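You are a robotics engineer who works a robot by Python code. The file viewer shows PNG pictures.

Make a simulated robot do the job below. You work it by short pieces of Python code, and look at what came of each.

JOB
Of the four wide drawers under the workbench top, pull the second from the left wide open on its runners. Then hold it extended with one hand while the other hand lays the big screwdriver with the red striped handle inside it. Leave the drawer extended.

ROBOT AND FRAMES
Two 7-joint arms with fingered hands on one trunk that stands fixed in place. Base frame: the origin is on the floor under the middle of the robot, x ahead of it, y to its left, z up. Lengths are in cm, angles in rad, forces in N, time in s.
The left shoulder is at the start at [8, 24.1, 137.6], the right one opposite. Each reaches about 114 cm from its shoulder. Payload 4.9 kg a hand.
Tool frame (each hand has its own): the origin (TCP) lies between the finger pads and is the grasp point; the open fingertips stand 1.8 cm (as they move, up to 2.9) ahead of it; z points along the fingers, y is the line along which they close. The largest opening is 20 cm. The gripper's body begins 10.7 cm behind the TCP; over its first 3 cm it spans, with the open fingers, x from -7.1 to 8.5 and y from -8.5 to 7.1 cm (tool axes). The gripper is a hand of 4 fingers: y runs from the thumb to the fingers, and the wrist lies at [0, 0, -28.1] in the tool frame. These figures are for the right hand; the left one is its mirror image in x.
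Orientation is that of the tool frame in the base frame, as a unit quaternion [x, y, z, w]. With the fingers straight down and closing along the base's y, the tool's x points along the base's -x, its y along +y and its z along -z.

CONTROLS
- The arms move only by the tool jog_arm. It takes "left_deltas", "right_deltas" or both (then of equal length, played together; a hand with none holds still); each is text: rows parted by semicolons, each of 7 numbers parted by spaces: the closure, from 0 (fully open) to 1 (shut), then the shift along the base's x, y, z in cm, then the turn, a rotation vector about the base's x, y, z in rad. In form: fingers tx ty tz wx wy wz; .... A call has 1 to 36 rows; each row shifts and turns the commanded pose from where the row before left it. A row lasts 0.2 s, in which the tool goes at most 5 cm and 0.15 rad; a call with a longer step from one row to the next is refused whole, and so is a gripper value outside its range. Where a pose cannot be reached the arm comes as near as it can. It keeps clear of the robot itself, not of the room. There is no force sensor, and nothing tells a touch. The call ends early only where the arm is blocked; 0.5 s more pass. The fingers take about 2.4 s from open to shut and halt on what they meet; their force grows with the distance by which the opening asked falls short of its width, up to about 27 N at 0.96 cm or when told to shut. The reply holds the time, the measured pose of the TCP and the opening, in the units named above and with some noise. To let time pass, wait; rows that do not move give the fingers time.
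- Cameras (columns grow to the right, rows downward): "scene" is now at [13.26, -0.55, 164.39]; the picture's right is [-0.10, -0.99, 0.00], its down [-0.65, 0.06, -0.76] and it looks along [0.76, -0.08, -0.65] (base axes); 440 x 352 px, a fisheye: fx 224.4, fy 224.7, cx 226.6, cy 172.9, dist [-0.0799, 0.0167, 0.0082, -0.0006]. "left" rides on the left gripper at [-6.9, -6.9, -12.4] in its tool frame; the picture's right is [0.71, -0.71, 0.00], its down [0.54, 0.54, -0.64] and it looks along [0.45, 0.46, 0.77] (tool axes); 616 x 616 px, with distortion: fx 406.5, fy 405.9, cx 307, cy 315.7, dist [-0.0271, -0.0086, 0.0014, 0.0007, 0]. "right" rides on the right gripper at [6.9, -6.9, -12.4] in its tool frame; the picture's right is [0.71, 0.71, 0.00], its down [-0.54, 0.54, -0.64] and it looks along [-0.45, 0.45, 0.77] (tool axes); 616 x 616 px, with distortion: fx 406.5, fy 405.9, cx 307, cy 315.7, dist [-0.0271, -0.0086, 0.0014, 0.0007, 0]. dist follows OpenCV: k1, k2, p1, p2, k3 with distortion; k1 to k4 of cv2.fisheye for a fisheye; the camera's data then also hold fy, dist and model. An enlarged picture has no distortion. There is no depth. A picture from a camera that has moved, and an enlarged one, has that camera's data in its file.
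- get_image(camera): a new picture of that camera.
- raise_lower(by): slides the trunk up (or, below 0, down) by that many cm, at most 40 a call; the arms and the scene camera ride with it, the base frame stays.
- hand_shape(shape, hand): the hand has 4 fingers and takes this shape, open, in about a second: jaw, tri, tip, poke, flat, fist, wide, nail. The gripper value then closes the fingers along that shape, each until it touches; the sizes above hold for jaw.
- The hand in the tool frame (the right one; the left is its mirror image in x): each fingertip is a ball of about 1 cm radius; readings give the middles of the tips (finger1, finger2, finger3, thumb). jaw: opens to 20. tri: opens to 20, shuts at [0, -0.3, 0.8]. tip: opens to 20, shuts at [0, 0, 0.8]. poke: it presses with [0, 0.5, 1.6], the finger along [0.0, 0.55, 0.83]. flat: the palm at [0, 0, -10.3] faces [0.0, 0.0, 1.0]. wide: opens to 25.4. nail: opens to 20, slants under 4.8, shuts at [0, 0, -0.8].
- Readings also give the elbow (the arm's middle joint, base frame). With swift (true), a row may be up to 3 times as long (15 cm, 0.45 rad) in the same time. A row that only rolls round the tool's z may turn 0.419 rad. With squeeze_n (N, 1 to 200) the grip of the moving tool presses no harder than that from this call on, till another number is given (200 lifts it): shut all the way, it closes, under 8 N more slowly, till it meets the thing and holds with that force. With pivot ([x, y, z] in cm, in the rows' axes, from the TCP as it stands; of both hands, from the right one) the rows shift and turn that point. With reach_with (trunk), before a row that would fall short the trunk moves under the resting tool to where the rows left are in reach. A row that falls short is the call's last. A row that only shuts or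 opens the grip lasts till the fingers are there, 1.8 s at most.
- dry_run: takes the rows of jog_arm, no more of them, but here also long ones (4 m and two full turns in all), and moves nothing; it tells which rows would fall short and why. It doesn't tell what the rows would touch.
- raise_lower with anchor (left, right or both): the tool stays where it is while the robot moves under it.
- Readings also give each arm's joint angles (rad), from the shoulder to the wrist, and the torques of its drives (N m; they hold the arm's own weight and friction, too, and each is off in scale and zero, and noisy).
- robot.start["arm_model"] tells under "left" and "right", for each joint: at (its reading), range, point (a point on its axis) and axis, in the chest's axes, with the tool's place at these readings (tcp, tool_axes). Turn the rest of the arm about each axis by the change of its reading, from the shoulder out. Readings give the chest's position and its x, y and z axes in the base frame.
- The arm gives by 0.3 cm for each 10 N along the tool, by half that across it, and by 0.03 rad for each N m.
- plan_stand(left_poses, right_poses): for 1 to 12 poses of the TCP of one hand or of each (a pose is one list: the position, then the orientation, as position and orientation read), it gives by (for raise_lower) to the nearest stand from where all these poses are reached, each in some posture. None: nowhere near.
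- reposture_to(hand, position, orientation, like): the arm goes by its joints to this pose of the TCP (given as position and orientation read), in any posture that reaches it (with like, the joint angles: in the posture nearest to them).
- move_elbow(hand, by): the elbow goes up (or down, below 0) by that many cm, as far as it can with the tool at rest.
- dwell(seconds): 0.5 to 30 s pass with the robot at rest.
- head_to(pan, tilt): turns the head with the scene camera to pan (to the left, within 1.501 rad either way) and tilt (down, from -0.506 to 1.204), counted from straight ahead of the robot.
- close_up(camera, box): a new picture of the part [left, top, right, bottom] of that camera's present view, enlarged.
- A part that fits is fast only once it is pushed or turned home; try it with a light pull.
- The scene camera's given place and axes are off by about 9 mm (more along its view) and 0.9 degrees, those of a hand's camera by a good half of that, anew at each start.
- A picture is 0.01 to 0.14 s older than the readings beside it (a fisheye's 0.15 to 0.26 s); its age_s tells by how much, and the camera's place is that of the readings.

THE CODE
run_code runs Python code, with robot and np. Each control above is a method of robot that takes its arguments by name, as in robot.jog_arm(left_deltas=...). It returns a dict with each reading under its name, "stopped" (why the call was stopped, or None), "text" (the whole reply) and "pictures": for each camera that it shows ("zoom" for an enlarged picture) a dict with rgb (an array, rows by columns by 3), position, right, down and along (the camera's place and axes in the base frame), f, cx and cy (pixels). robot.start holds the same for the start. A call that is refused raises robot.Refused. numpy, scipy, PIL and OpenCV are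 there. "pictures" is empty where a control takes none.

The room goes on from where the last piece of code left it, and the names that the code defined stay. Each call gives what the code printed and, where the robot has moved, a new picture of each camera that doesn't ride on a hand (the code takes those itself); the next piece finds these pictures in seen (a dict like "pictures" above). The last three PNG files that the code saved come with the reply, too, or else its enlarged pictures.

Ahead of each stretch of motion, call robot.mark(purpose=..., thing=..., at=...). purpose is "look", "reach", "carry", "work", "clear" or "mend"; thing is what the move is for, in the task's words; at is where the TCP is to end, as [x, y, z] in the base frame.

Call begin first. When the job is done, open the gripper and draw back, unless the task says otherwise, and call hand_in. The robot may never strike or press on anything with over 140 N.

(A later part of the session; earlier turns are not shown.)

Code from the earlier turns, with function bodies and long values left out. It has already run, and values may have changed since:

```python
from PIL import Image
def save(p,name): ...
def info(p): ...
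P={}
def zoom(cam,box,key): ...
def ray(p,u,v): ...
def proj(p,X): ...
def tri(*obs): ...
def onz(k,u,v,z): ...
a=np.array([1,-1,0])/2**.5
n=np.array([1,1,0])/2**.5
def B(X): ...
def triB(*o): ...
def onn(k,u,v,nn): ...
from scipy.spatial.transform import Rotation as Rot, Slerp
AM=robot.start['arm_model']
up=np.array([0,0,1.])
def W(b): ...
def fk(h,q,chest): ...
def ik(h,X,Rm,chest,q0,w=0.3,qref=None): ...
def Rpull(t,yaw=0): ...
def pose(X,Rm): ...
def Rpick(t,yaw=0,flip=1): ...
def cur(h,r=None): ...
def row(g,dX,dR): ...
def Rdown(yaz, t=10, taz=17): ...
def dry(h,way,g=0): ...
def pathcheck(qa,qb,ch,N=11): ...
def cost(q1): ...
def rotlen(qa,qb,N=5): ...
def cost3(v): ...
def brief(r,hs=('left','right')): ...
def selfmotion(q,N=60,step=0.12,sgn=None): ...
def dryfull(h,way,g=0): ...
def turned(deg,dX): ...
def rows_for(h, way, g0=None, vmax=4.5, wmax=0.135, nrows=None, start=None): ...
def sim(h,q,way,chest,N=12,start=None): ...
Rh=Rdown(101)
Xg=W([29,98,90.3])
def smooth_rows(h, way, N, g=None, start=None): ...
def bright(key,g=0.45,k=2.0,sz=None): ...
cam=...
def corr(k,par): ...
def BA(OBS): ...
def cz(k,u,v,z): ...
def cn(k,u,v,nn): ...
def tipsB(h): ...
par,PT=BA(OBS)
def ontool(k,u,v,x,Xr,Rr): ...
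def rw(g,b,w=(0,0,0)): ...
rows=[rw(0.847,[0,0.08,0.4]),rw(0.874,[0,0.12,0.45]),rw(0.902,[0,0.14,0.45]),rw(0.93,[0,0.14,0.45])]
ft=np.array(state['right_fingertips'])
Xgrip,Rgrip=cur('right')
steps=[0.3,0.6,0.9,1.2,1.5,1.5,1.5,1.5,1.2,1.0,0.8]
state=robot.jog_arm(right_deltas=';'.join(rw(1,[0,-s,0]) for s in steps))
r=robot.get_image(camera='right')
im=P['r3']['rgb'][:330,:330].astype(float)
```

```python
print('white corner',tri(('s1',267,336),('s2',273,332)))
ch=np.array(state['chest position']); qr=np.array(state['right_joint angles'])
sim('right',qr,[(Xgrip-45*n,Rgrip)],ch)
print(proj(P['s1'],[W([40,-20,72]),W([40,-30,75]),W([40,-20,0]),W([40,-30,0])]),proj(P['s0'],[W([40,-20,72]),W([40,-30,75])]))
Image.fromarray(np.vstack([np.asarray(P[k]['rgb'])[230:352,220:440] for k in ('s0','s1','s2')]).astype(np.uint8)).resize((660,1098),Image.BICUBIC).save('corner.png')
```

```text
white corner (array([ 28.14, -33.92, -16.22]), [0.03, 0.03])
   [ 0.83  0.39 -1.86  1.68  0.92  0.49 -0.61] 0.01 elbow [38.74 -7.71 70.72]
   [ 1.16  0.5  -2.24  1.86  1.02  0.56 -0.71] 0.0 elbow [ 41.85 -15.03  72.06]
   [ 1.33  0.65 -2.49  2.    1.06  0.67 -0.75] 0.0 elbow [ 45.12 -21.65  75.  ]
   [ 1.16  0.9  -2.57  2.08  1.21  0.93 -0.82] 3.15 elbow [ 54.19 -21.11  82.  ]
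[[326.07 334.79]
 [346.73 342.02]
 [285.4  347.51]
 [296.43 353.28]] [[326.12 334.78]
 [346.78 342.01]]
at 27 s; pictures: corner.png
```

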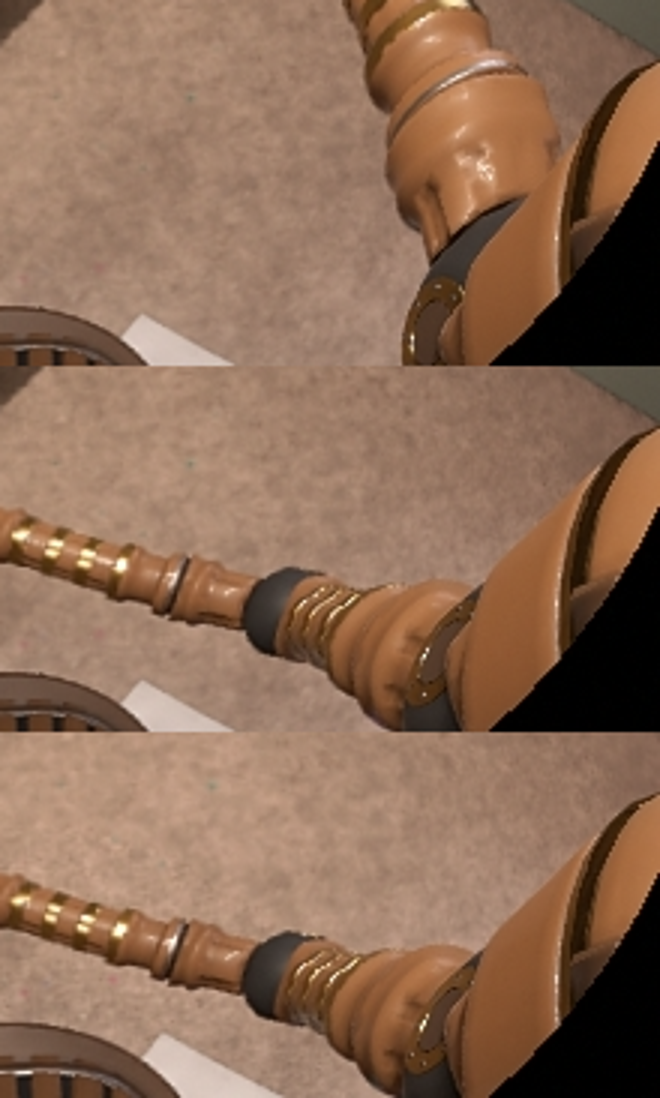

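```python
cmd=12.0
def rep():
    X,R=cur('right'); ft=np.array(state['right_fingertips'])
    print('cmd',round(cmd,1),'out',round(float((Xgrip-X)@n),2),'z',round(X[2],2),'a',round(float(X@a),2),'thumb',ft[3],'f2',ft[1],'tq',np.array(state['right_joint torques']),'q',np.array(state['right_joint angles']),state['stopped'])
steps=[0.6,1.2,1.7,1.9,1.9,1.9,1.8,1.4,1.0,0.6]
robot.mark(purpose='work',thing='second drawer from the left',at=[float(v) for v in Xgrip-38*n])
state=robot.jog_arm(right_deltas=';'.join(rw(1,[0,-s,0]) for s in steps)); cmd+=sum(steps); rep()
r=robot.get_image(camera='right'); P['r7']=r['pictures']['right']; bright('r7',0.8,1.2)
zoom('scene',[60,130,220,290],'z26'); bright('z26',0.8,1.1,880)
```

```text
cmd 26.0 out 25.87 z 78.09 a 29.43 thumb [ 0.02 -1.61 -0.52] f2 [-0.02  0.1  -1.47] tq [ 1.34  0.86 10.78 30.61 -2.1   7.36 -0.15] q [ 1.13  0.43 -2.15  1.81  0.91  0.52 -0.62] None
z26 {'position': array([ 13.37,  -0.57, 139.35]), 'right': array([-0.1 , -0.99,  0.  ]), 'down': array([-0.65,  0.06, -0.76]), 'along': array([ 0.76, -0.08, -0.65]), 'f': 387.7, 'cx': 451.3, 'cy': 111.1, 'age_s': 0.219} (440, 440, 3)
at 29 s; pictures: scene, r7.png, z26.png
```

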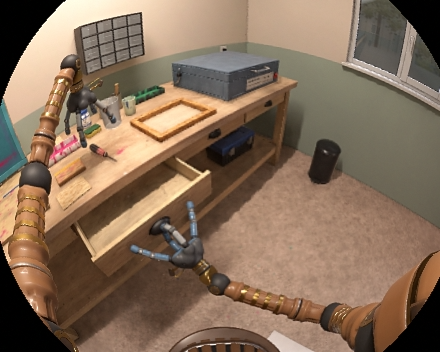

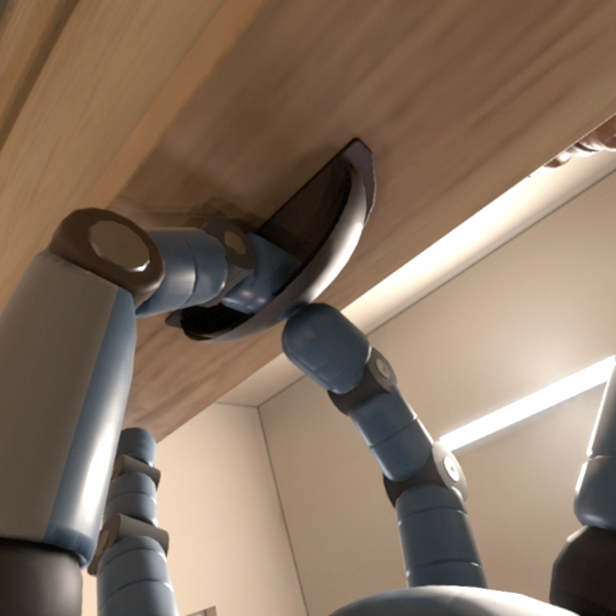

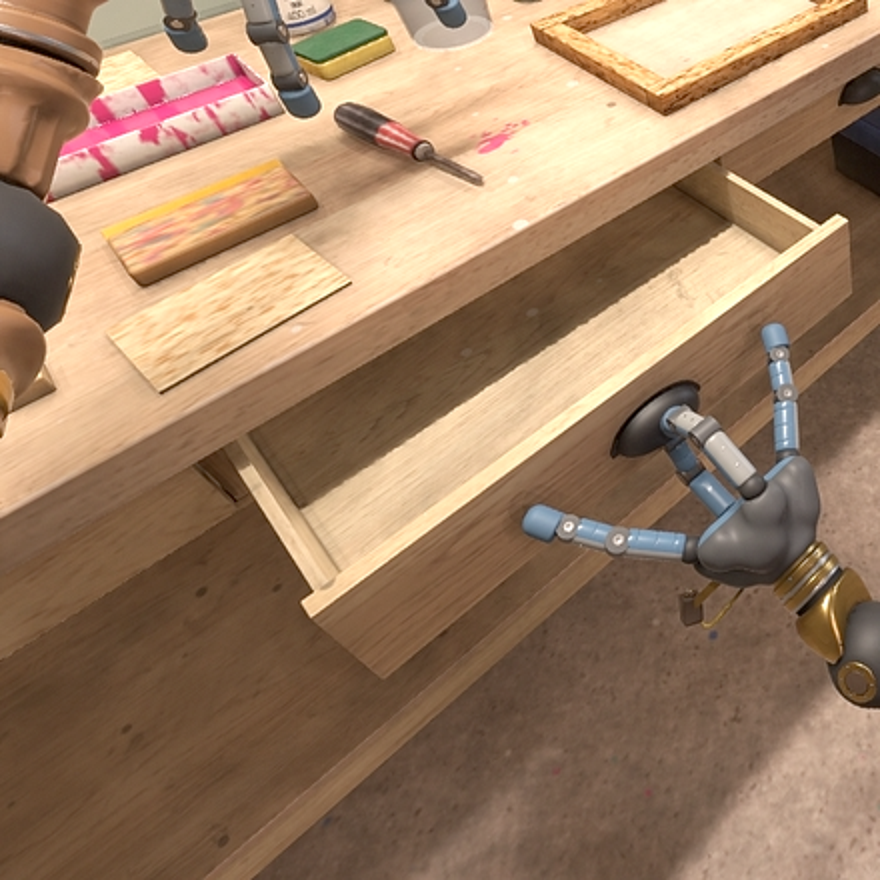

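```python
def lag():
    X,R=cur('right'); ft=np.array(state['right_fingertips']); t=X+R@ft[3]
    return float(t@n)+cmd
l0=lag(); print('base',l0)
while cmd<46:
    state=robot.jog_arm(right_deltas=rw(1,[0,-1,0])+';'+rw(1,[0,-1,0])); cmd+=2; rep(); l=lag(); print('   lag',round(l-l0,2))
    if l-l0>0.45 or state['stopped'] or state['right_fingertips'][3][1]<-2.0 or abs(state['right_joint torques'][5])<3.5: break
r=robot.get_image(camera='right'); P['r8']=r['pictures']['right']; bright('r8',0.8,1.2)
zoom('scene',[60,140,240,320],'z27'); bright('z27',0.8,1.1,880)
```

```text
base 78.60310622900914
cmd 28.0 out 27.77 z 77.95 a 29.38 thumb [ 0.02 -1.61 -0.52] f2 [-0.07  0.26 -1.32] tq [ 2.08  1.06 10.73 26.7  -1.68  6.27 -0.15] q [ 1.19  0.46 -2.23  1.84  0.93  0.54 -0.64] None
   lag 0.11
cmd 30.0 out 29.8 z 78.0 a 29.47 thumb [ 0.   -1.66 -0.52] f2 [ 0.01  0.05 -1.5 ] tq [ 0.28 -0.91  9.88 29.58 -2.38  6.61 -0.15] q [ 1.25  0.5  -2.31  1.89  0.95  0.56 -0.67] None
   lag 0.08
cmd 32.0 out 31.81 z 77.98 a 29.49 thumb [ 0.1  -1.65 -0.47] f2 [-0.08  0.27 -1.26] tq [ 0.41 -0.93 10.66 29.56 -2.51  6.59 -0.15] q [ 1.3   0.53 -2.37  1.92  0.97  0.58 -0.68] None
   lag 0.13
cmd 34.0 out 33.84 z 77.95 a 29.34 thumb [ 0.1  -1.65 -0.47] f2 [ 0.03  0.08 -1.47] tq [ 0.01 -1.26  9.84 29.45 -2.6   6.19 -0.21] q [ 1.33  0.57 -2.43  1.95  0.97  0.61 -0.69] None
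   lag 0.1
cmd 36.0 out 35.86 z 78.06 a 29.4 thumb [ 0.01 -1.85 -0.44] f2 [-0.06  0.35 -1.24] tq [-0.15 -0.51  9.65 29.17 -2.88  6.03 -0.09] q [ 1.37  0.61 -2.48  1.98  0.98  0.64 -0.7 ] None
   lag 0.18
cmd 38.0 out 37.98 z 78.05 a 29.49 thumb [ 0.02 -1.69 -0.46] f2 [ 0.08 -0.02 -1.55] tq [-0.37 -1.03  9.99 31.13 -3.42  6.62 -0.08] q [ 1.4   0.65 -2.53  2.02  0.99  0.67 -0.71] None
   lag -0.02
cmd 40.0 out 39.84 z 78.1 a 29.47 thumb [-0.02 -1.83 -0.4 ] f2 [-0.06  0.18 -1.4 ] tq [ 0.02  0.51  9.73 29.27 -3.3   6.37 -0.11] q [ 1.41  0.69 -2.57  2.04  1.    0.71 -0.72] None
   lag 0.23
cmd 42.0 out 41.67 z 78.07 a 29.55 thumb [-0.02 -1.83 -0.4 ] f2 [-0.02  0.46 -1.3 ] tq [ 0.67  9.05 15.6  27.31 -5.47  5.7  -0.2 ] q [ 1.07  0.89 -2.57  2.07  1.29  1.03 -0.9 ] None
   lag 0.4
cmd 44.0 out 41.6 z 78.04 a 29.55 thumb [-0.03 -1.75 -0.53] f2 [ 0.02  0.04 -1.52] tq [ 1.29  8.86 15.84 28.86 -5.83  6.32 -0.2 ] q [ 1.07  0.89 -2.57  2.07  1.29  1.03 -0.9 ] None
   lag 2.32
z27 {'position': array([ 13.37,  -0.7 , 139.37]), 'right': array([-0.1 , -0.99,  0.  ]), 'down': array([-0.65,  0.06, -0.76]), 'along': array([ 0.76, -0.08, -0.65]), 'f': 318.3, 'cx': 416.5, 'cy': 67.2, 'age_s': 0.211} (440, 440, 3)
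at 37 s; pictures: scene, r8.png, z27.png
```

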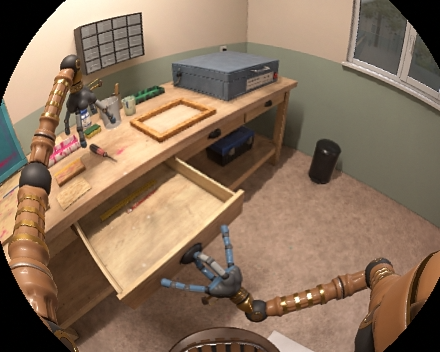

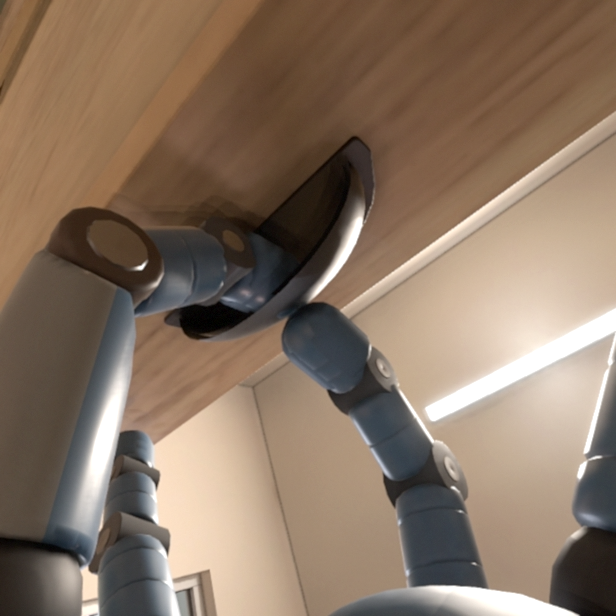

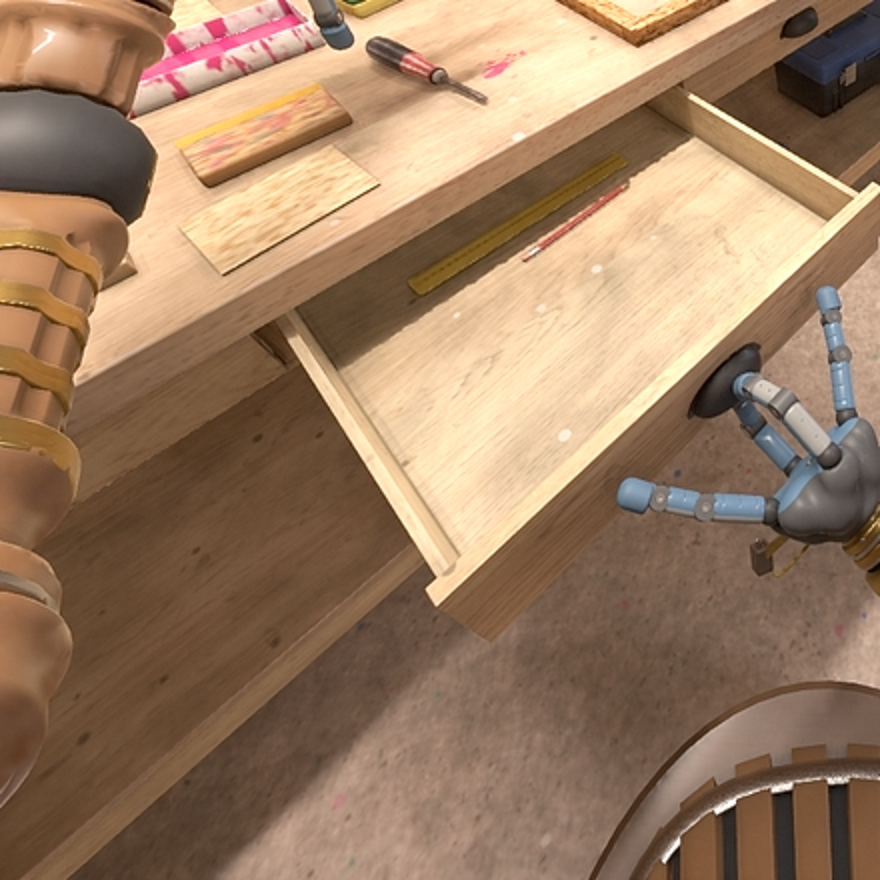

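```python
print(state['text'][:600])
ch=np.array(state['chest position']); qr=np.array(state['right_joint angles'])
def selfm(h,q,sign,N=40,step=0.1):
    rgh=np.array(AM[h]['range']); X,R,p=fk(h,q,ch); prev=None; out=[]
    for k in range(N):
        x,r_,p=fk(h,q,ch); J=np.zeros((6,7))
        for i in range(7):
            d=np.zeros(7); d[i]=1e-4; x2,r2,_=fk(h,q+d,ch)
            J[:3,i]=(x2-x)/1e-4; J[3:,i]=30*Rot.from_matrix(r2@r_.T).as_rotvec()/1e-4
        v=np.linalg.svd(J)[2][-1]
        if prev is None:
            if sign*(fk(h,q+1e-3*v,ch)[2][3][2]-p[3][2])<0: v=-v
        elif v@prev<0: v=-v
        prev=v; e=np.r_[X-x,30*Rot.from_matrix(R@r_.T).as_rotvec()]
        out.append((q.copy(),p[3])); q=q+step*v+np.linalg.pinv(J)@e
    return out
for sg in (-1,1):
    print(sg)
    for q,e in selfm('right',qr,sg,N=18)[::2]: print('  ',q,B(e))
Xr,Rr=cur('right')
print(dry('right',[(Xr-3*n,Rr),(Xr-6*n,Rr),(Xr-10*n,Rr)],1))
for yaw in (10,20,-10):
    Rn=Rot.from_rotvec(up*np.radians(yaw)).as_matrix()@Rr
    print(yaw,dry('right',[(Xr-3*n,Rn),(Xr-6*n,Rn),(Xr-10*n,Rn)],1))
for t in (30,35):
    print(t,dry('right',[(Xr-3*n,Rpull(t)),(Xr-6*n,Rpull(t)),(Xr-10*n,Rpull(t))],1))
```

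```text
time: 37.4
left_position: [87.52, 47.89, 103.83]
left_orientation: [-0.093, 0.992, 0.018, 0.086]
left_grip_width: 20.01
left_shape: jaw
left_fingertips: [[-11.03, 0.02, 0.8], [-0.05, 11.01, 0.76], [10.98, 0.04, 0.85], [0.04, -10.94, 0.78]]
left_joint angles: [0.586, 1.447, -0.665, 0.99, 0.778, -2.026, 1.82]
left_joint torques: [-0.27, 50.65, 11.66, 5.4, -0.34, 0.15, 0.02]
left_elbow: [46.75, 46.66, 110.45]
right_position: [46.84, 5.05, 78.04]
right_orientation: [0.209, 0.503, 0.774, 0.323]
right_grip_width: 0.18
right_shape: nail
right_fingertips: [[13.08, -0.08, -0.23], [0.02, 0.04, -1.52], [
-1
   [ 1.07  0.89 -2.57  2.07  1.29  1.03 -0.9 ] [ 54.9  -18.27  81.83]
   [ 1.19  0.83 -2.58  2.07  1.2   0.92 -0.86] [ 52.09 -21.34  79.92]
   [ 1.31  0.78 -2.59  2.07  1.11  0.82 -0.8 ] [ 49.05 -23.88  78.25]
   [ 1.43  0.73 -2.61  2.07  1.    0.73 -0.73] [ 45.96 -25.88  76.84]
   [ 1.54  0.69 -2.64  2.07  0.89  0.66 -0.65] [ 42.95 -27.38  75.69]
   [ 1.65  0.66 -2.67  2.07  0.78  0.6  -0.55] [ 40.12 -28.48  74.76]
   [ 1.75  0.63 -2.71  2.07  0.65  0.55 -0.45] [ 37.49 -29.25  74.01]
   [ 1.85  0.6  -2.75  2.07  0.53  0.52 -0.34] [ 35.07 -29.77  73.42]
   [ 1.94  0.58 -2.79  2.07  0.4   0.49 -0.23] [ 32.82 -30.1   72.94]
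1
   [ 1.07  0.89 -2.57  2.07  1.29  1.03 -0.9 ] [ 54.9  -18.27  81.83]
   [ 0.95  0.96 -2.58  2.07  1.37  1.15 -0.94] [ 57.3  -14.67  83.9 ]
   [ 0.83  1.02 -2.59  2.07  1.44  1.28 -0.96] [ 59.17 -10.67  86.12]
   [ 0.71  1.08 -2.61  2.07  1.51  1.4  -0.97] [60.39 -6.34 88.4 ]
   [ 0.59  1.14 -2.64  2.07  1.58  1.53 -0.97] [60.9  -1.81 90.67]
   [ 0.47  1.2  -2.68  2.07  1.64  1.67 -0.97] [60.66  2.79 92.88]
   [ 0.36  1.25 -2.72  2.07  1.71  1.79 -0.96] [59.69  7.33 94.95]
   [ 0.24  1.3  -2.77  2.07  1.79  1.92 -0.93] [58.03 11.7  96.84]
   [ 0.13  1.34 -2.82  2.07  1.87  2.04 -0.9 ] [55.74 15.77 98.49]
right hand would fall short: row 1, 2, 3 (row 1: joint 3 at its end (1 is at the shoulder); short by 3.0 cm and 0.0 rad; another posture of the arm reaches the last pose; with reach_with the robot looks for a place from which the rows are in reach)
10 right hand would fall short: row 1, 2, 3 (row 1: joint 3 at its end (1 is at the shoulder); short by 3.0 cm and 0.157 rad; another posture of the arm reaches the last pose; with reach_with the robot looks for a place from which the rows are in reach)
20 right hand would fall short: row 3 (row 3: joint 3 at its end (1 is at the shoulder); short by 3.8 cm and 0.0 rad; another posture of the arm reaches the last pose; with reach_with the robot looks for a place from which the rows are in reach)
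-10 right hand would fall short: row 1, 2, 3 (row 1: joint 3 at its end (1 is at the shoulder); short by 3.1 cm and 0.175 rad; another posture of the arm reaches the last pose; with reach_with the robot looks for a place from which the rows are in reach)
30 right hand would fall short: row 1, 2, 3 (row 1: joint 3 at its end (1 is at the shoulder); short by 3.0 cm and 0.105 rad; another posture of the arm reaches the last pose; with reach_with the robot looks for a place from which the rows are in reach)
35 right hand would fall short: row 1, 2, 3 (row 1: joint 3 at its end (1 is at the shoulder); short by 3.0 cm and 0.192 rad; another posture of the arm reaches the last pose; with reach_with the robot looks for a place from which the rows are in reach)
at 37 s; pictures: scene
```

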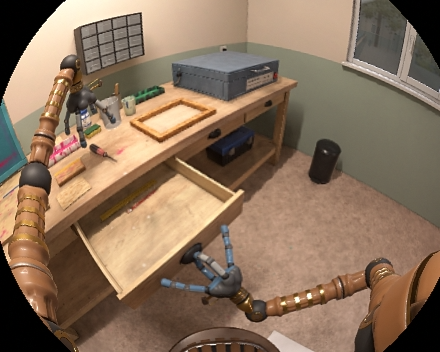

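```python
for dz in (0,-4,-7,-10,-13):
    c2=ch+up*dz; q=qr.copy(); out=[]
    for s in (0,3,6,9,12,15):
        q,e=ik('right',Xr-s*n,Rr,c2,q,w=0.2); out.append((s,round(e,2),round(q[2],2),round(q[3],2)))
    print(dz,out,q)
    print('   ',dry('right',[(Xr-up*dz,Rr)]+[(Xr-s*n-up*dz,Rr) for s in (3,6,9,12,15)],1)[:170])
    U=-up*dz; Xl,Rl=cur('left')
    print('   L',dry('left',[(Xl+U,Rl),(Xg+U,Rh),(Xg+U+up*5,Rh),(W([27,62,94])+U,Rdown(80)),(W([27,57,75])+U,Rdown(80))])[:200])
```

```text
0 [(0, np.float64(0.05), np.float64(-2.57), np.float64(2.06)), (3, np.float64(2.67), np.float64(-2.57), np.float64(2.07)), (6, np.float64(5.11), np.float64(-2.57), np.float64(2.08)), (9, np.float64(7.26), np.float64(-2.57), np.float64(2.1)), (12, np.float64(9.01), np.float64(-2.57), np.float64(2.12)), (15, np.float64(10.34), np.float64(-2.57), np.float64(2.14))] [ 1.82  0.93 -2.57  2.14  0.17  0.65  0.21]
    right hand would fall short: row 2, 3, 4, 5, 6 (row 2: joint 3 at its end (1 is at the shoulder); short by 3.1 cm and 0.0 rad; another posture of the arm reaches the last
   L every row is in reach
-4 [(0, np.float64(0.0), np.float64(-2.54), np.float64(2.16)), (3, np.float64(1.61), np.float64(-2.57), np.float64(2.18)), (6, np.float64(4.07), np.float64(-2.57), np.float64(2.2)), (9, np.float64(6.25), np.float64(-2.57), np.float64(2.22)), (12, np.float64(8.03), np.float64(-2.57), np.float64(2.25)), (15, np.float64(9.37), np.float64(-2.57), np.float64(2.27))] [ 1.81  0.99 -2.57  2.27  0.31  0.57  0.1 ]
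    right hand would fall short: row 2, 3, 4, 5, 6 (row 2: joint 3 at its end (1 is at the shoulder); short by 1.9 cm and 0.0 rad; another posture of the arm reaches the last
   L every row is in reach
-7 [(0, np.float64(0.0), np.float64(-2.51), np.float64(2.23)), (3, np.float64(0.68), np.float64(-2.57), np.float64(2.26)), (6, np.float64(3.14), np.float64(-2.57), np.float64(2.29)), (9, np.float64(5.35), np.float64(-2.57), np.float64(2.31)), (12, np.float64(7.17), np.float64(-2.57), np.float64(2.33)), (15, np.float64(8.54), np.float64(-2.57), np.float64(2.36))] [ 1.79  1.03 -2.57  2.36  0.45  0.51 -0.03]
    right hand would fall short: row 2, 3, 4, 5, 6 (row 2: joint 3 at its end (1 is at the shoulder); short by 0.7 cm and 0.0 rad; another posture of the arm reaches the last
   L every row is in reach
-10 [(0, np.float64(0.0), np.float64(-2.48), np.float64(2.3)), (3, np.float64(0.0), np.float64(-2.56), np.float64(2.34)), (6, np.float64(2.11), np.float64(-2.57), np.float64(2.37)), (9, np.float64(4.35), np.float64(-2.57), np.float64(2.39)), (12, np.float64(6.22), np.float64(-2.57), np.float64(2.42)), (15, np.float64(7.63), np.float64(-2.57), np.float64(2.44))] [ 1.77  1.06 -2.57  2.44  0.62  0.48 -0.19]
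    right hand would fall short: row 3, 4, 5, 6 (row 3: joint 3 at its end (1 is at the shoulder); short by 2.5 cm and 0.0 rad; another posture of the arm reaches the last po
   L every row is in reach
-13 [(0, np.float64(0.0), np.float64(-2.44), np.float64(2.36)), (3, np.float64(0.0), np.float64(-2.52), np.float64(2.41)), (6, np.float64(0.99), np.float64(-2.57), np.float64(2.44)), (9, np.float64(3.26), np.float64(-2.57), np.float64(2.47)), (12, np.float64(5.19), np.float64(-2.57), np.float64(2.49)), (15, np.float64(6.65), np.float64(-2.57), np.float64(2.52))] [ 1.75  1.1  -2.57  2.52  0.81  0.46 -0.39]
    right hand would fall short: row 3, 4, 5, 6 (row 3: joint 3 at its end (1 is at the shoulder); short by 1.3 cm and 0.0 rad; another posture of the arm reaches the last po
   L every row is in reach
at 37 s; pictures: scene
```

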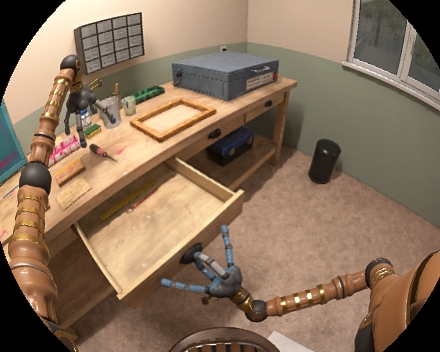

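```python
def reach_scan(dz,Rn,ss=(0,2,4,6,9,12,15)):
    q=qr.copy()
    for k in np.linspace(0,dz,6): q,e=ik('right',Xr,Rr,ch+up*k,q,w=0.2)
    out=[]
    for s in ss:
        q,e=ik('right',Xr-s*n,Rn,ch+up*dz,q,w=0.2); out.append('%d:%.1f/%.2f'%(s,e,q[2]))
    print(dz,out,q)
for dz in (8,15,20,25,30):
    reach_scan(dz,Rr)
    U=-up*dz
    print('   ',dry('right',[(Xr+U/2,Rr),(Xr+U,Rr)]+[(Xr-s*n+U,Rr) for s in (3,6,9,12,15)],1)[:150])
    print('   L',dry('left',[(Xl+U,Rl),(Xg+U,Rh),(Xg+U+up*5,Rh),(W([27,62,94])+U,Rdown(80)),(W([27,57,75])+U,Rdown(80))])[:200])
for t in (15,5): 
    print('tilt',t); reach_scan(0,Rpull(t)); reach_scan(-12,Rpull(t))
```

```text
8 ['0:1.4/-2.57', '2:3.1/-2.57', '4:4.8/-2.57', '6:6.4/-2.57', '9:8.5/-2.57', '12:10.2/-2.57', '15:11.6/-2.57'] [ 1.81  0.79 -2.57  1.84  0.04  0.89  0.28]
    right hand would fall short: row 1, 2, 3, 4, 5, 6, 7 (row 1: joint 3 at its end (1 is at the shoulder); short by 3.6 cm and 0.0 rad; another posture o
   L every row is in reach
15 ['0:1.6/-2.57', '2:3.2/-2.57', '4:4.8/-2.57', '6:6.3/-2.57', '9:8.4/-2.57', '12:10.2/-2.57', '15:11.6/-2.57'] [ 1.75  0.62 -2.57  1.49  0.04  1.15  0.22]
    right hand would fall short: row 1, 2, 3, 4, 5, 6, 7 (row 1: joint 3 at its end (1 is at the shoulder); short by 7.0 cm and 0.0 rad; another posture o
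   L every row is in reach
20 ['0:1.0/-2.57', '2:2.6/-2.57', '4:4.1/-2.57', '6:5.5/-2.57', '9:7.5/-2.57', '12:9.2/-2.57', '15:10.7/-2.57'] [ 1.67  0.49 -2.57  1.18  0.1   1.36  0.12]
    right hand would fall short: row 1, 2, 3, 4, 5, 6, 7 (row 1: joint 3 at its end (1 is at the shoulder); short by 9.5 cm and 0.0 rad; another posture o
   L every row is in reach
25 ['0:0.0/-2.56', '2:1.4/-2.57', '4:2.8/-2.57', '6:4.1/-2.57', '9:5.9/-2.57', '12:7.4/-2.57', '15:8.8/-2.57'] [ 1.58  0.36 -2.57  0.89  0.19  1.55  0.04]
    right hand would fall short: row 1, 2, 3, 4, 5, 6, 7 (row 1: joint 3 at its end (1 is at the shoulder); short by 12.1 cm and 0.0 rad; another posture 
   L every row is in reach
30 ['0:0.0/-2.47', '2:0.0/-2.55', '4:0.9/-2.57', '6:2.1/-2.57', '9:3.7/-2.57', '12:5.0/-2.57', '15:6.1/-2.57'] [ 1.53  0.27 -2.57  0.67  0.26  1.65  0.01]
    right hand would fall short: row 1, 2, 3, 4, 5, 6, 7 (row 1: joint 3 at its end (1 is at the shoulder); short by 14.5 cm and 0.0 rad; another posture 
   L every row is in reach
tilt 15
0 ['0:0.2/-2.57', '2:1.9/-2.57', '4:3.6/-2.57', '6:5.1/-2.57', '9:7.0/-2.57', '12:8.6/-2.57', '15:9.7/-2.57'] [ 1.87  1.01 -2.57  2.3   0.11  0.4   0.33]
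-12 ['0:0.0/-2.43', '2:0.0/-2.49', '4:0.0/-2.54', '6:0.8/-2.57', '9:3.0/-2.57', '12:4.8/-2.57', '15:6.1/-2.57'] [ 1.83  1.12 -2.57  2.57  0.82  0.29 -0.35]
tilt 5
0 ['0:0.0/-2.55', '2:1.1/-2.57', '4:2.6/-2.57', '6:4.0/-2.57', '9:5.9/-2.57', '12:7.4/-2.57', '15:8.5/-2.57'] [ 1.87  1.09 -2.57  2.45  0.19  0.12  0.31]
-12 ['0:0.0/-2.38', '2:0.8/-2.44', '4:1.6/-2.50', '6:2.3/-2.56', '9:3.8/-2.57', '12:5.4/-2.57', '15:6.6/-2.57'] [ 1.87  1.12 -2.57  2.57  0.78  0.19 -0.29]
at 37 s; pictures: scene
```

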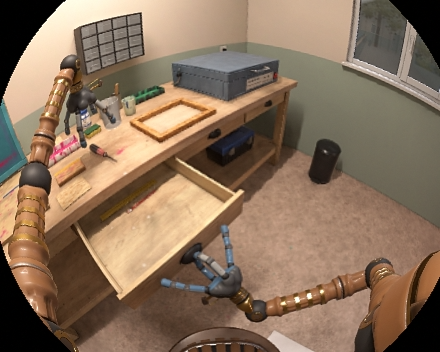

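```python
cam['r8']='r'
print('flange now',cz('r8',356,137,75.41))
robot.mark(purpose='work',thing='second drawer from the left',at=[float(v) for v in Xgrip-46*n])
state=robot.raise_lower(by=-13.5,anchor='both'); print(state['text'].split('\n')[0]); brief(state); print(state['right_fingertips'],state['trunk travel left (down, up)'])
Xr,Rr=cur('right'); cmd=float((Xgrip-Xr)@n)+0.15; rep()
print(dry('right',[(Xr-s*n,Rr) for s in (2,3,4,4.5,5,5.5,6)],1))
```

```text
flange now [24.42 38.59 75.41]
time: 40.1
t 40.1 stopped None chest [0.59, 0.24, 99.12]
left B [ 28.09  95.78 103.93] z [ 0.08  0.15 -0.99] y [-0.83  0.56  0.02] w 20.01 q [ 0.52  1.75 -0.74  0.66  0.9  -2.02  1.74] elbow [  2.72  63.9  110.18] tq [-0.62 49.99  9.08  4.45 -0.3   0.17  0.07]
right B [29.55 36.65 78.08] z [0.   0.91 0.41] y [-0.   -0.41  0.91] w 0.24 q [ 1.12  0.96 -2.44  2.39  1.54  0.87 -1.16] elbow [ 56.27 -20.51  70.78] tq [ 0.93  8.79 17.37 28.13 -5.78  4.35 -0.15]
[[13.27, 0.02, -0.33], [0.0, 0.02, -1.51], [-13.21, 0.06, -0.33], [0.0, -1.82, -0.48]] [-0.8, 83.2]
cmd 41.8 out 41.64 z 78.08 a 29.55 thumb [ 0.   -1.82 -0.48] f2 [ 0.    0.02 -1.51] tq [ 0.93  8.79 17.37 28.13 -5.78  4.35 -0.15] q [ 1.12  0.96 -2.44  2.39  1.54  0.87 -1.16] None
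right hand would fall short: row 6, 7 (row 6: joint 3 at its end (1 is at the shoulder); short by 0.4 cm and 0.0 rad; another posture of the arm reaches the last pose; with reach_with the robot looks for a place from which the rows are in reach)
at 40 s; pictures: scene
```

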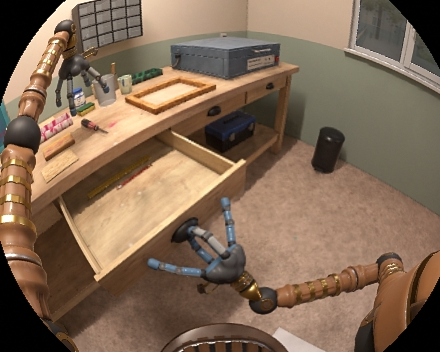

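```python
l0=lag()
for st in (1.6,1.6,1.5):
    state=robot.jog_arm(right_deltas=rw(1,[0,-st/2,0])+';'+rw(1,[0,-st/2,0])); cmd+=st; rep(); l=lag()
    r=robot.get_image(camera='right'); P['r9']=r['pictures']['right']; print('   lag',round(l-l0,2))
    if l-l0>0.45 or state['stopped'] or state['right_fingertips'][3][1]<-2.2: break
bright('r9',0.8,1.2)
zoom('scene',[50,110,250,310],'z28'); bright('z28',0.8,1.1,880)
```

```text
cmd 43.4 out 43.45 z 78.28 a 29.39 thumb [ 0.07 -1.96 -0.36] f2 [-0.03  0.39 -1.22] tq [ 0.88  8.47 16.22 28.29 -5.94  4.52 -0.16] q [ 1.15  0.98 -2.49  2.41  1.51  0.89 -1.15] None
   lag -0.04
cmd 45.0 out 44.93 z 78.06 a 29.49 thumb [ 0.   -1.84 -0.41] f2 [ 0.05 -0.09 -1.59] tq [ 2.47  9.38 16.17 29.05 -5.85  5.02 -0.23] q [ 1.18  1.01 -2.53  2.43  1.48  0.91 -1.14] None
   lag -0.02
cmd 46.5 out 46.39 z 78.24 a 29.39 thumb [ 0.06 -2.03 -0.35] f2 [ 0.03  0.29 -1.37] tq [ 3.36 10.11 17.06 27.4  -5.4   5.99 -0.22] q [ 1.2   1.03 -2.56  2.45  1.45  0.92 -1.12] None
   lag 0.16
z28 {'position': array([ 13.19,  -0.72, 125.93]), 'right': array([-0.1 , -0.99,  0.  ]), 'down': array([-0.65,  0.06, -0.76]), 'along': array([ 0.76, -0.08, -0.65]), 'f': 288.4, 'cx': 403.7, 'cy': 121.4, 'age_s': 0.195} (440, 440, 3)
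at 43 s; pictures: scene, r9.png, z28.png
```

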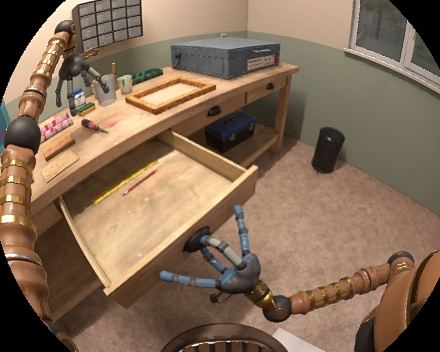

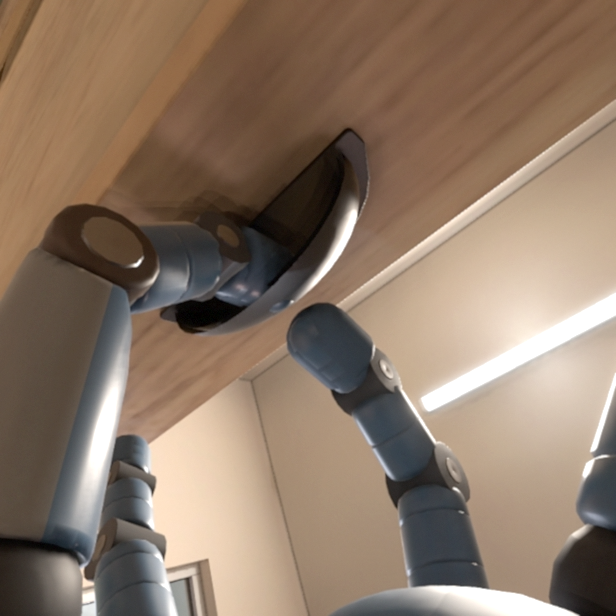

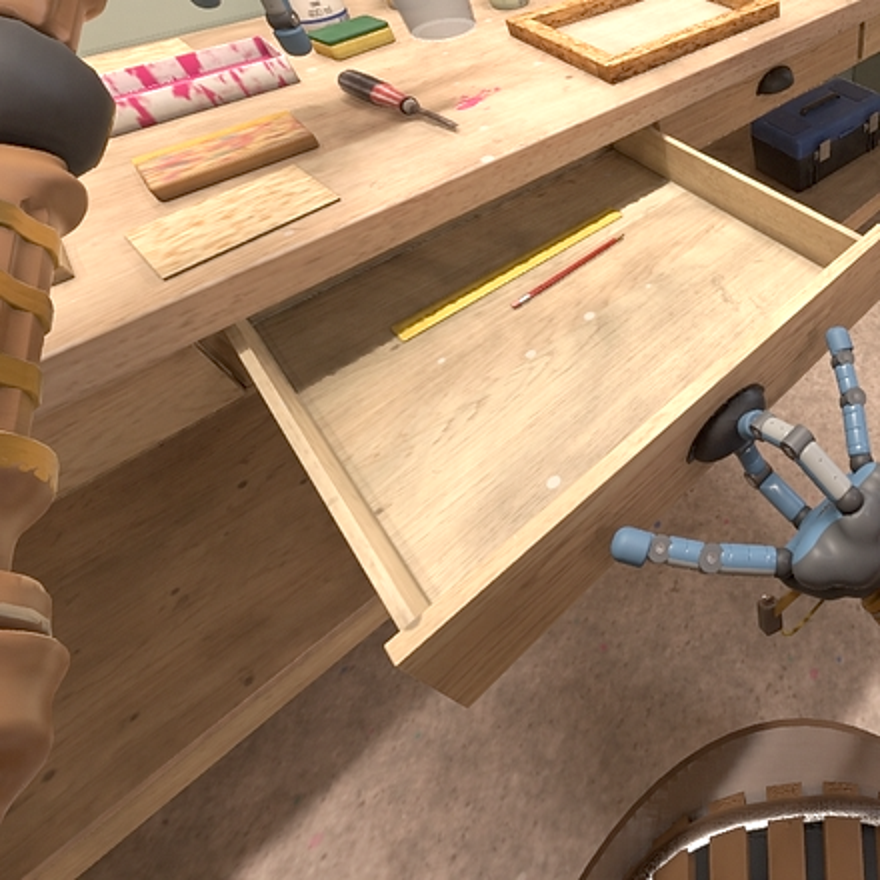

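```python
cam.update({'r9':'r','z26':'s','z27':'s','z28':'s','l4':'l','z29':'l','z30':'s'})
f9=cz('r9',348,127.5,75.41); print('flange now',f9,'extension',79.42-f9[1])
ext={'z27':79.42-38.59,'z28':79.42-f9[1]}
def tri_dr(*obs):
    A=np.zeros((3,3));b=np.zeros(3);Rr_=[]
    for k,u,v in obs:
        o,d=ray(corr(k,par),u/2,v/2); o=o-n*(ext['z28']-ext[k]); M=np.eye(3)-np.outer(d,d);A+=M;b+=M@o;Rr_.append((o,M))
    X=np.linalg.solve(A,b); return B(X),[round(float(np.linalg.norm(M@(X-o))),2) for o,M in Rr_]
print(tri_dr(('z27',597,268),('z28',589,316)),tri_dr(('z27',564,436),('z28',553,482)),tri_dr(('z27',457,315),('z28',441,361)))
for nm,u,v in (('back junction',450,232),('ruler l',403,340),('ruler r',621,216),('pencil l',514,306),('pencil r',623,236),('right junction',750,222),('left junction',350,470)):
    print(nm,cz('z28',u/2,v/2,73))
print('front top',cz('z28',385/2,645/2,82.4),cz('z28',396/2,665/2,82.4))
r=robot.get_image(camera='left'); P['l4']=r['pictures']['left']; save(P['l4'],'l4.png')
zoom('left',[180,10,540,370],'z29')
zoom('scene',[90,125,190,225],'z30'); bright('z30',0.7,1.3,880)
```

```text
flange now [24.33 34.05 75.41] extension 45.367171928765295
(array([30.51, 60.32, 71.05]), [0.08, 0.08]) (array([15.29, 43.08, 73.52]), [0.01, 0.01]) (array([15.35, 66.34, 72.17]), [0.06, 0.06])
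back junction [26.51 86.94 73.  ]
ruler l [13.81 71.8  73.  ]
ruler r [44.21 71.58 73.  ]
pencil l [24.81 66.96 73.  ]
pencil r [41.6  67.65 73.  ]
right junction [55.35 56.19 73.  ]
left junction [ 3.73 59.25 73.  ]
front top [ 1.69 35.91 82.4 ] [ 1.68 34.28 82.4 ]
z29 {'position': array([ 93.59,  41.67, 117.09]), 'right': array([-0.55, -0.82, -0.13]), 'down': array([-0.73,  0.4 ,  0.55]), 'along': array([-0.4 ,  0.4 , -0.82]), 'f': 671.8, 'cx': 216.4, 'cy': 525.4, 'age_s': 0.025} (616, 616, 3)
z30 {'position': array([ 13.19,  -0.72, 125.93]), 'right': array([-0.1 , -0.99,  0.  ]), 'down': array([-0.65,  0.06, -0.76]), 'along': array([ 0.76, -0.08, -0.65]), 'f': 758.7, 'cx': 565.1, 'cy': 210.7, 'age_s': 0.195} (440, 440, 3)
at 43 s; pictures: l4.png, z29.png, z30.png
```

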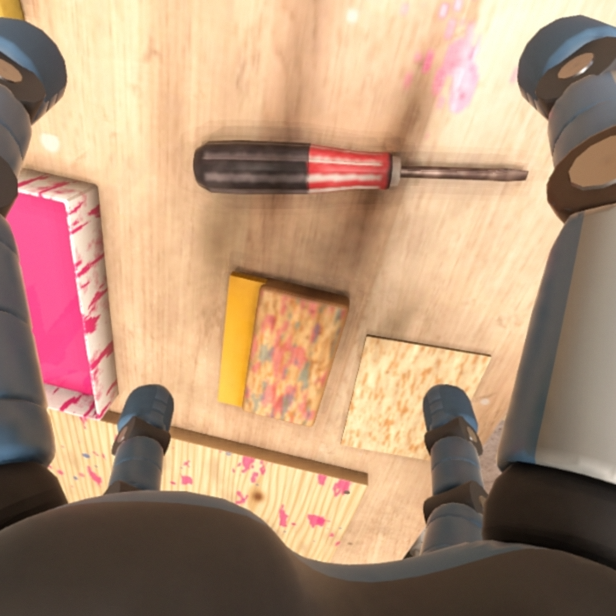

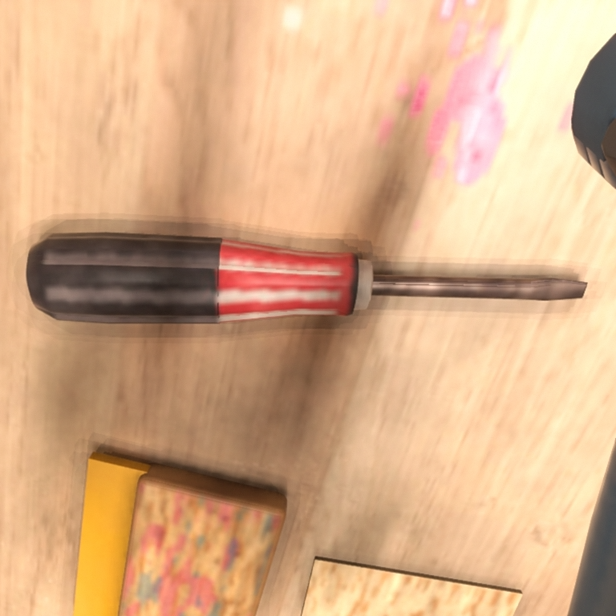

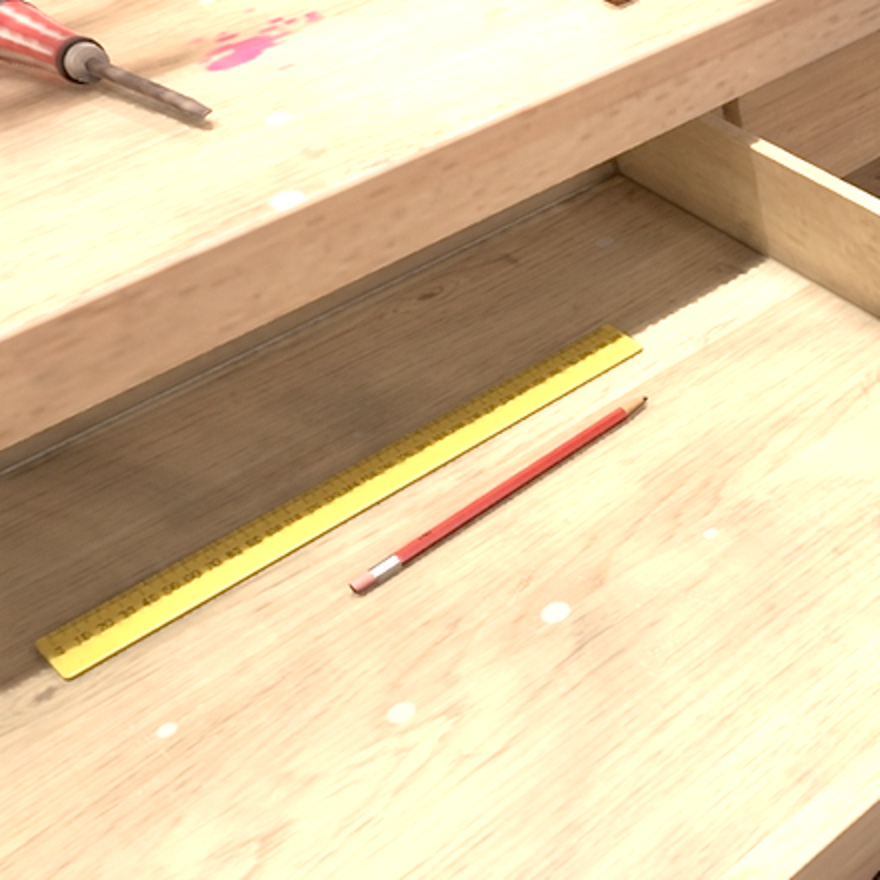

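```python
butt=cz('z29',28,277,89.75); mid=cz('z29',220,279,89.6); fer=cz('z29',365,285,89.3); tipp=cz('z29',587,290,88.75)
print(butt,mid,fer,tipp,'dia',cz('z29',150,235,89.7+0.2)-cz('z29',150,322,89.7-0.2))
print('check right cam',cz('z3',307,278,89.3),'scene',cz('z30',95/2,68/2,89.3))
axd=W(butt)-W(tipp); az=np.degrees(np.arctan2(axd[1],axd[0])); print('axis az',az)
u=(butt-tipp)/np.linalg.norm(butt-tipp); C=W(mid+u*0.8); print('centre',B(C))
Rg=Rdown(az+45,9,22); Xg=C-0.8*Rg[:,2]+up*0.1; print(B(Xg))
ch=np.array(state['chest position']); ql=np.array(state['left_joint angles'])
Rlay=Rot.from_rotvec(up*np.radians(-45-az)).as_matrix()@Rg
way=[(Xg,Rg),(Xg+up*7-n*3,Rg),(W([27,56,95]),Rlay),(W([27,52,75]),Rlay)]
sim('left',ql,way,ch,N=6)
print(dry('left',way))
rows=smooth_rows('left',[(Xg-4.0*Rg[:,2],Rg)],8,g=(0.05,0.45,0.57,0.57))
print(robot.dry_run(left_deltas=rows)['text'])
```

```text
[ 27.83 105.21  89.75] [29.46 97.35 89.6 ] [30.42 91.64 89.3 ] [31.98 83.16 88.75] dia [3.52 0.38 0.4 ]
check right cam [30.41 91.72 89.3 ] scene [30.23 91.   89.3 ]
axis az 55.66252945115716
centre [29.31 98.14 89.64]
[29.27 98.03 90.53]
   [ 0.52  1.65 -0.77  0.67  0.88 -1.95  1.74] 0.0 elbow [  2.82  64.59 105.93]
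   [ 0.53  1.56 -0.8   0.7   0.86 -1.89  1.75] 0.0 elbow [  2.65  65.09 101.92]
   [ 0.53  1.59 -0.78  0.74  0.88 -1.95  1.77] 0.0 elbow [  2.48  65.04 103.33]
   [ 0.53  1.63 -0.77  0.76  0.89 -2.    1.79] 0.0 elbow [  2.52  64.83 104.98]
   [ 0.83  1.56 -0.98  1.55  1.51 -2.01  1.57] 0.0 elbow [ -9.99  67.38 101.11]
   [ 0.82  1.51 -0.96  1.95  1.8  -2.01  1.19] 0.0 elbow [-9.54 67.4  99.08]
   [ 0.86  1.36 -1.09  2.09  1.66 -1.93  1.21] 0.0 elbow [-11.1   66.88  92.1 ]
   [ 0.91  1.22 -1.26  2.18  1.48 -1.86  1.2 ] 0.0 elbow [-12.78  65.26  85.43]
every row is in reach
every row is in reach
left fingertips at the last pose, as now bent (base frame): [[100.1, 50.4, 95.4], [87.3, 59.2, 94.1], [78.7, 46.4, 92.0], [91.5, 37.6, 93.4]]
at 43 s; pictures: scene
```

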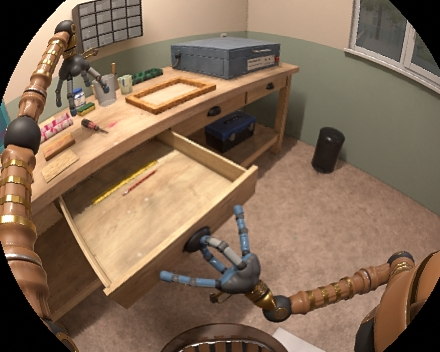

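```python
robot.mark(purpose='reach',thing='big screwdriver with the red striped handle',at=[float(v) for v in Xg])
state=robot.jog_arm(left_deltas=rows); brief(state); print(state['left_fingertips']); print(tipsB('left')); print(state['right_fingertips'])
r=robot.get_image(camera='left'); P['l5']=r['pictures']['left']; save(P['l5'],'l5.png'); cam['l5']='l'
zoom('scene',[50,70,130,150],'z31'); bright('z31',1,1,880)
```

```text
t 45.6 stopped None chest [0.56, 0.26, 99.12]
left B [29.06 97.43 94.49] z [ 0.06  0.14 -0.99] y [-0.83  0.56  0.03] w 8.39 q [ 0.53  1.61 -0.75  0.73  0.85 -1.96  1.75] elbow [  2.48  65.19 103.57] tq [-1.13 51.28 10.28  4.82 -0.28  0.23  0.04]
right B [29.46 32.   78.08] z [0.   0.91 0.41] y [-0.   -0.41  0.91] w 0.2 q [ 1.2   1.03 -2.56  2.45  1.45  0.92 -1.12] elbow [ 57.29 -24.08  73.44] tq [ 4.14 10.07 16.76 27.76 -5.43  6.16 -0.37]
[[-5.16, -0.08, 0.83], [0.02, 5.18, 0.76], [5.13, 0.05, 0.78], [-0.07, -5.29, 0.77]]
[[ 32.05 101.71  94.45]
 [ 24.8  100.43  93.9 ]
 [ 26.19  93.39  92.95]
 [ 33.51  94.63  93.57]]
[[13.06, -0.08, -0.17], [-0.03, -0.05, -1.61], [-13.09, 0.0, -0.21], [0.01, -1.91, -0.38]]
z31 {'position': array([ 13.21,  -0.72, 125.93]), 'right': array([-0.1 , -0.99,  0.  ]), 'down': array([-0.65,  0.06, -0.76]), 'along': array([ 0.76, -0.08, -0.65]), 'f': 570.7, 'cx': 707.8, 'cy': 457.4, 'age_s': 0.205} (440, 440, 3)
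at 46 s; pictures: scene, l5.png, z31.png
```

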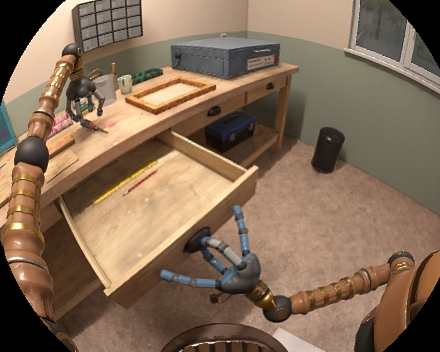

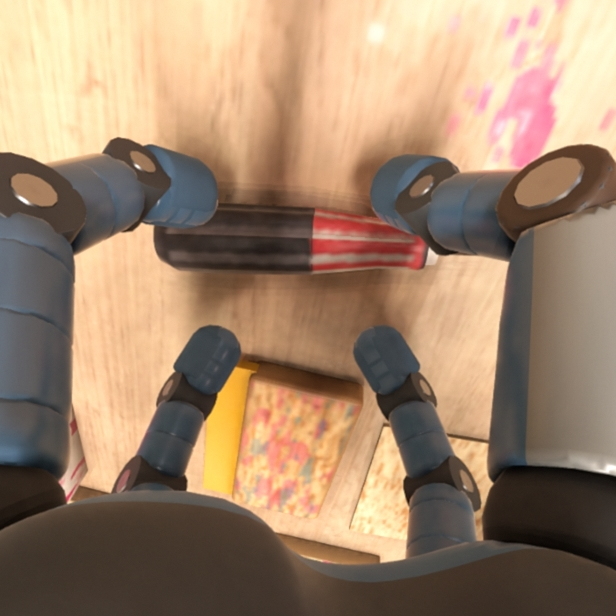

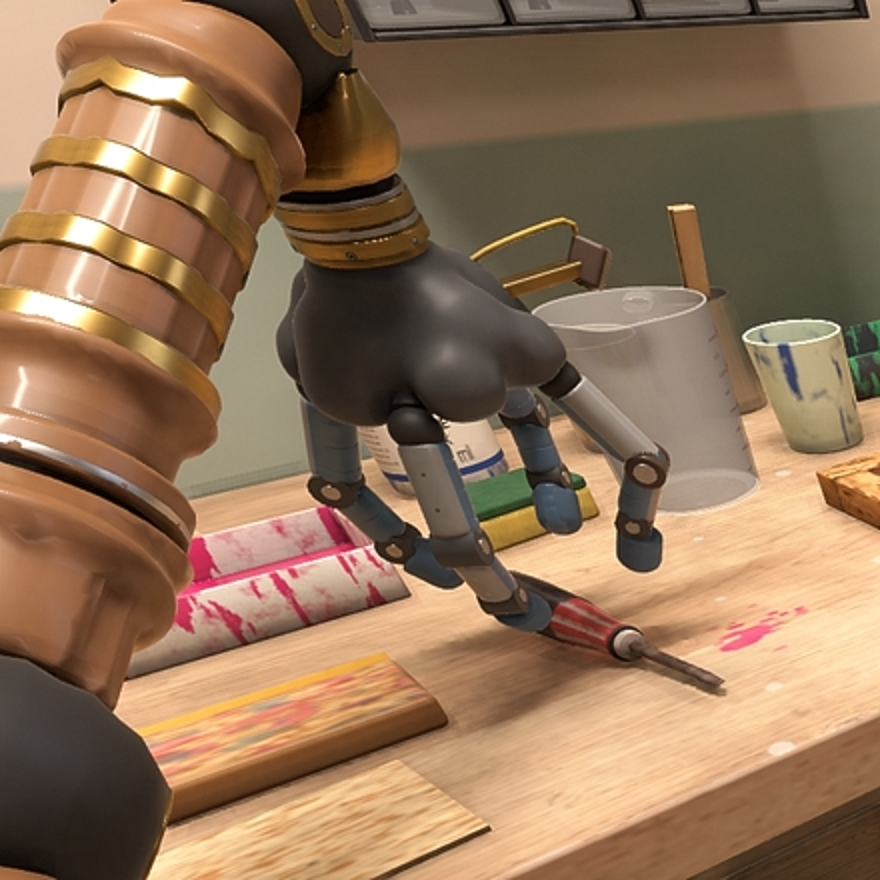

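```python
print('boundary',cz('l5',313,240,89.6),'spot z',tri(('l5',376,31),('l4',352,16)))
Rg=Rdown(az+45,6.5,40); C2=C.copy(); C2[2]=89.6; Xg=C2-0.8*Rg[:,2]
print(B(Xg),[B(Xg+Rg@np.array(t)) for t in state['left_fingertips']])
rows=smooth_rows('left',[(Xg,Rg)],5,g=(0.57,0.57))
t=robot.dry_run(left_deltas=rows)['text']; print(t)
Rlay=Rot.from_rotvec(up*np.radians(-45-az)).as_matrix()@Rg
t2=dry('left',[(Xg,Rg),(Xg+up*6-n*3,Rg),(W([27,54,95]),Rlay),(W([27,52,75]),Rlay)]); print(t2)
if t.startswith('every') and t2.startswith('every'):
    state=robot.jog_arm(left_deltas=rows); brief(state,('left',)); print(tipsB('left'))
    state=robot.jog_arm(left_deltas=rw(1,[0,0,0]),squeeze_n=14); brief(state,('left',)); print(state['left_fingertips']); print(tipsB('left')); print(state['right_fingertips'])
    r=robot.get_image(camera='left'); P['l6']=r['pictures']['left']; save(P['l6'],'l6.png'); cam['l6']='l'
    zoom('scene',[60,85,120,145],'z32'); bright('z32',1,1,880)
```

```text
boundary [29.3  97.43 89.6 ] spot z (array([95.71, 41.86, 87.81]), [0.03, 0.03])
[29.31 98.05 90.39] [array([ 32.29, 102.33,  90.07]), array([ 25.02, 101.02,  89.93]), array([26.38, 93.96, 89.12]), array([33.72, 95.23, 89.34])]
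every row is in reach
left fingertips at the last pose, as now bent (base frame): [[95.1, 49.6, 90.2], [89.0, 53.8, 89.9], [84.9, 47.7, 89.1], [91.0, 43.5, 89.3]]
every row is in reach
t 47.2 stopped None chest [0.55, 0.26, 99.13]
left B [28.95 97.79 90.45] z [ 0.01  0.11 -0.99] y [-0.83  0.56  0.05] w 8.48 q [ 0.5   1.58 -0.77  0.66  0.82 -1.94  1.73] elbow [  3.9   64.68 102.76] tq [-1.38 50.84  9.75  5.32 -0.27  0.09 -0.05]
[[ 31.91 102.09  90.13]
 [ 24.65 100.75  89.97]
 [ 26.05  93.69  89.17]
 [ 33.38  94.99  89.41]]
t 49.3 stopped None chest [0.57, 0.26, 99.12]
left B [29.07 97.77 90.35] z [ 0.01  0.11 -0.99] y [-0.83  0.56  0.05] w 4.17 q [ 0.51  1.58 -0.77  0.67  0.82 -1.94  1.73] elbow [  3.68  64.69 102.64] tq [-0.85 52.59 10.04  4.96 -0.41  0.15  0.04]
[[-3.02, -0.09, 0.68], [0.13, 3.21, 0.69], [3.05, 0.26, 0.72], [-0.04, -2.57, 0.68]]
[[ 30.84 100.28  89.98]
 [ 26.35  99.53  89.82]
 [ 27.16  95.49  89.34]
 [ 31.23  96.45  89.54]]
[[13.06, -0.08, -0.17], [0.05, 0.34, -1.32], [-13.09, 0.0, -0.21], [0.01, -1.91, -0.38]]
z32 {'position': array([ 13.22,  -0.72, 125.92]), 'right': array([-0.1 , -0.99,  0.  ]), 'down': array([-0.65,  0.06, -0.76]), 'along': array([ 0.76, -0.08, -0.65]), 'f': 806.8, 'cx': 866.9, 'cy': 504.0, 'age_s': 0.197} (440, 440, 3)
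at 49 s; pictures: scene, l6.png, z32.png
```

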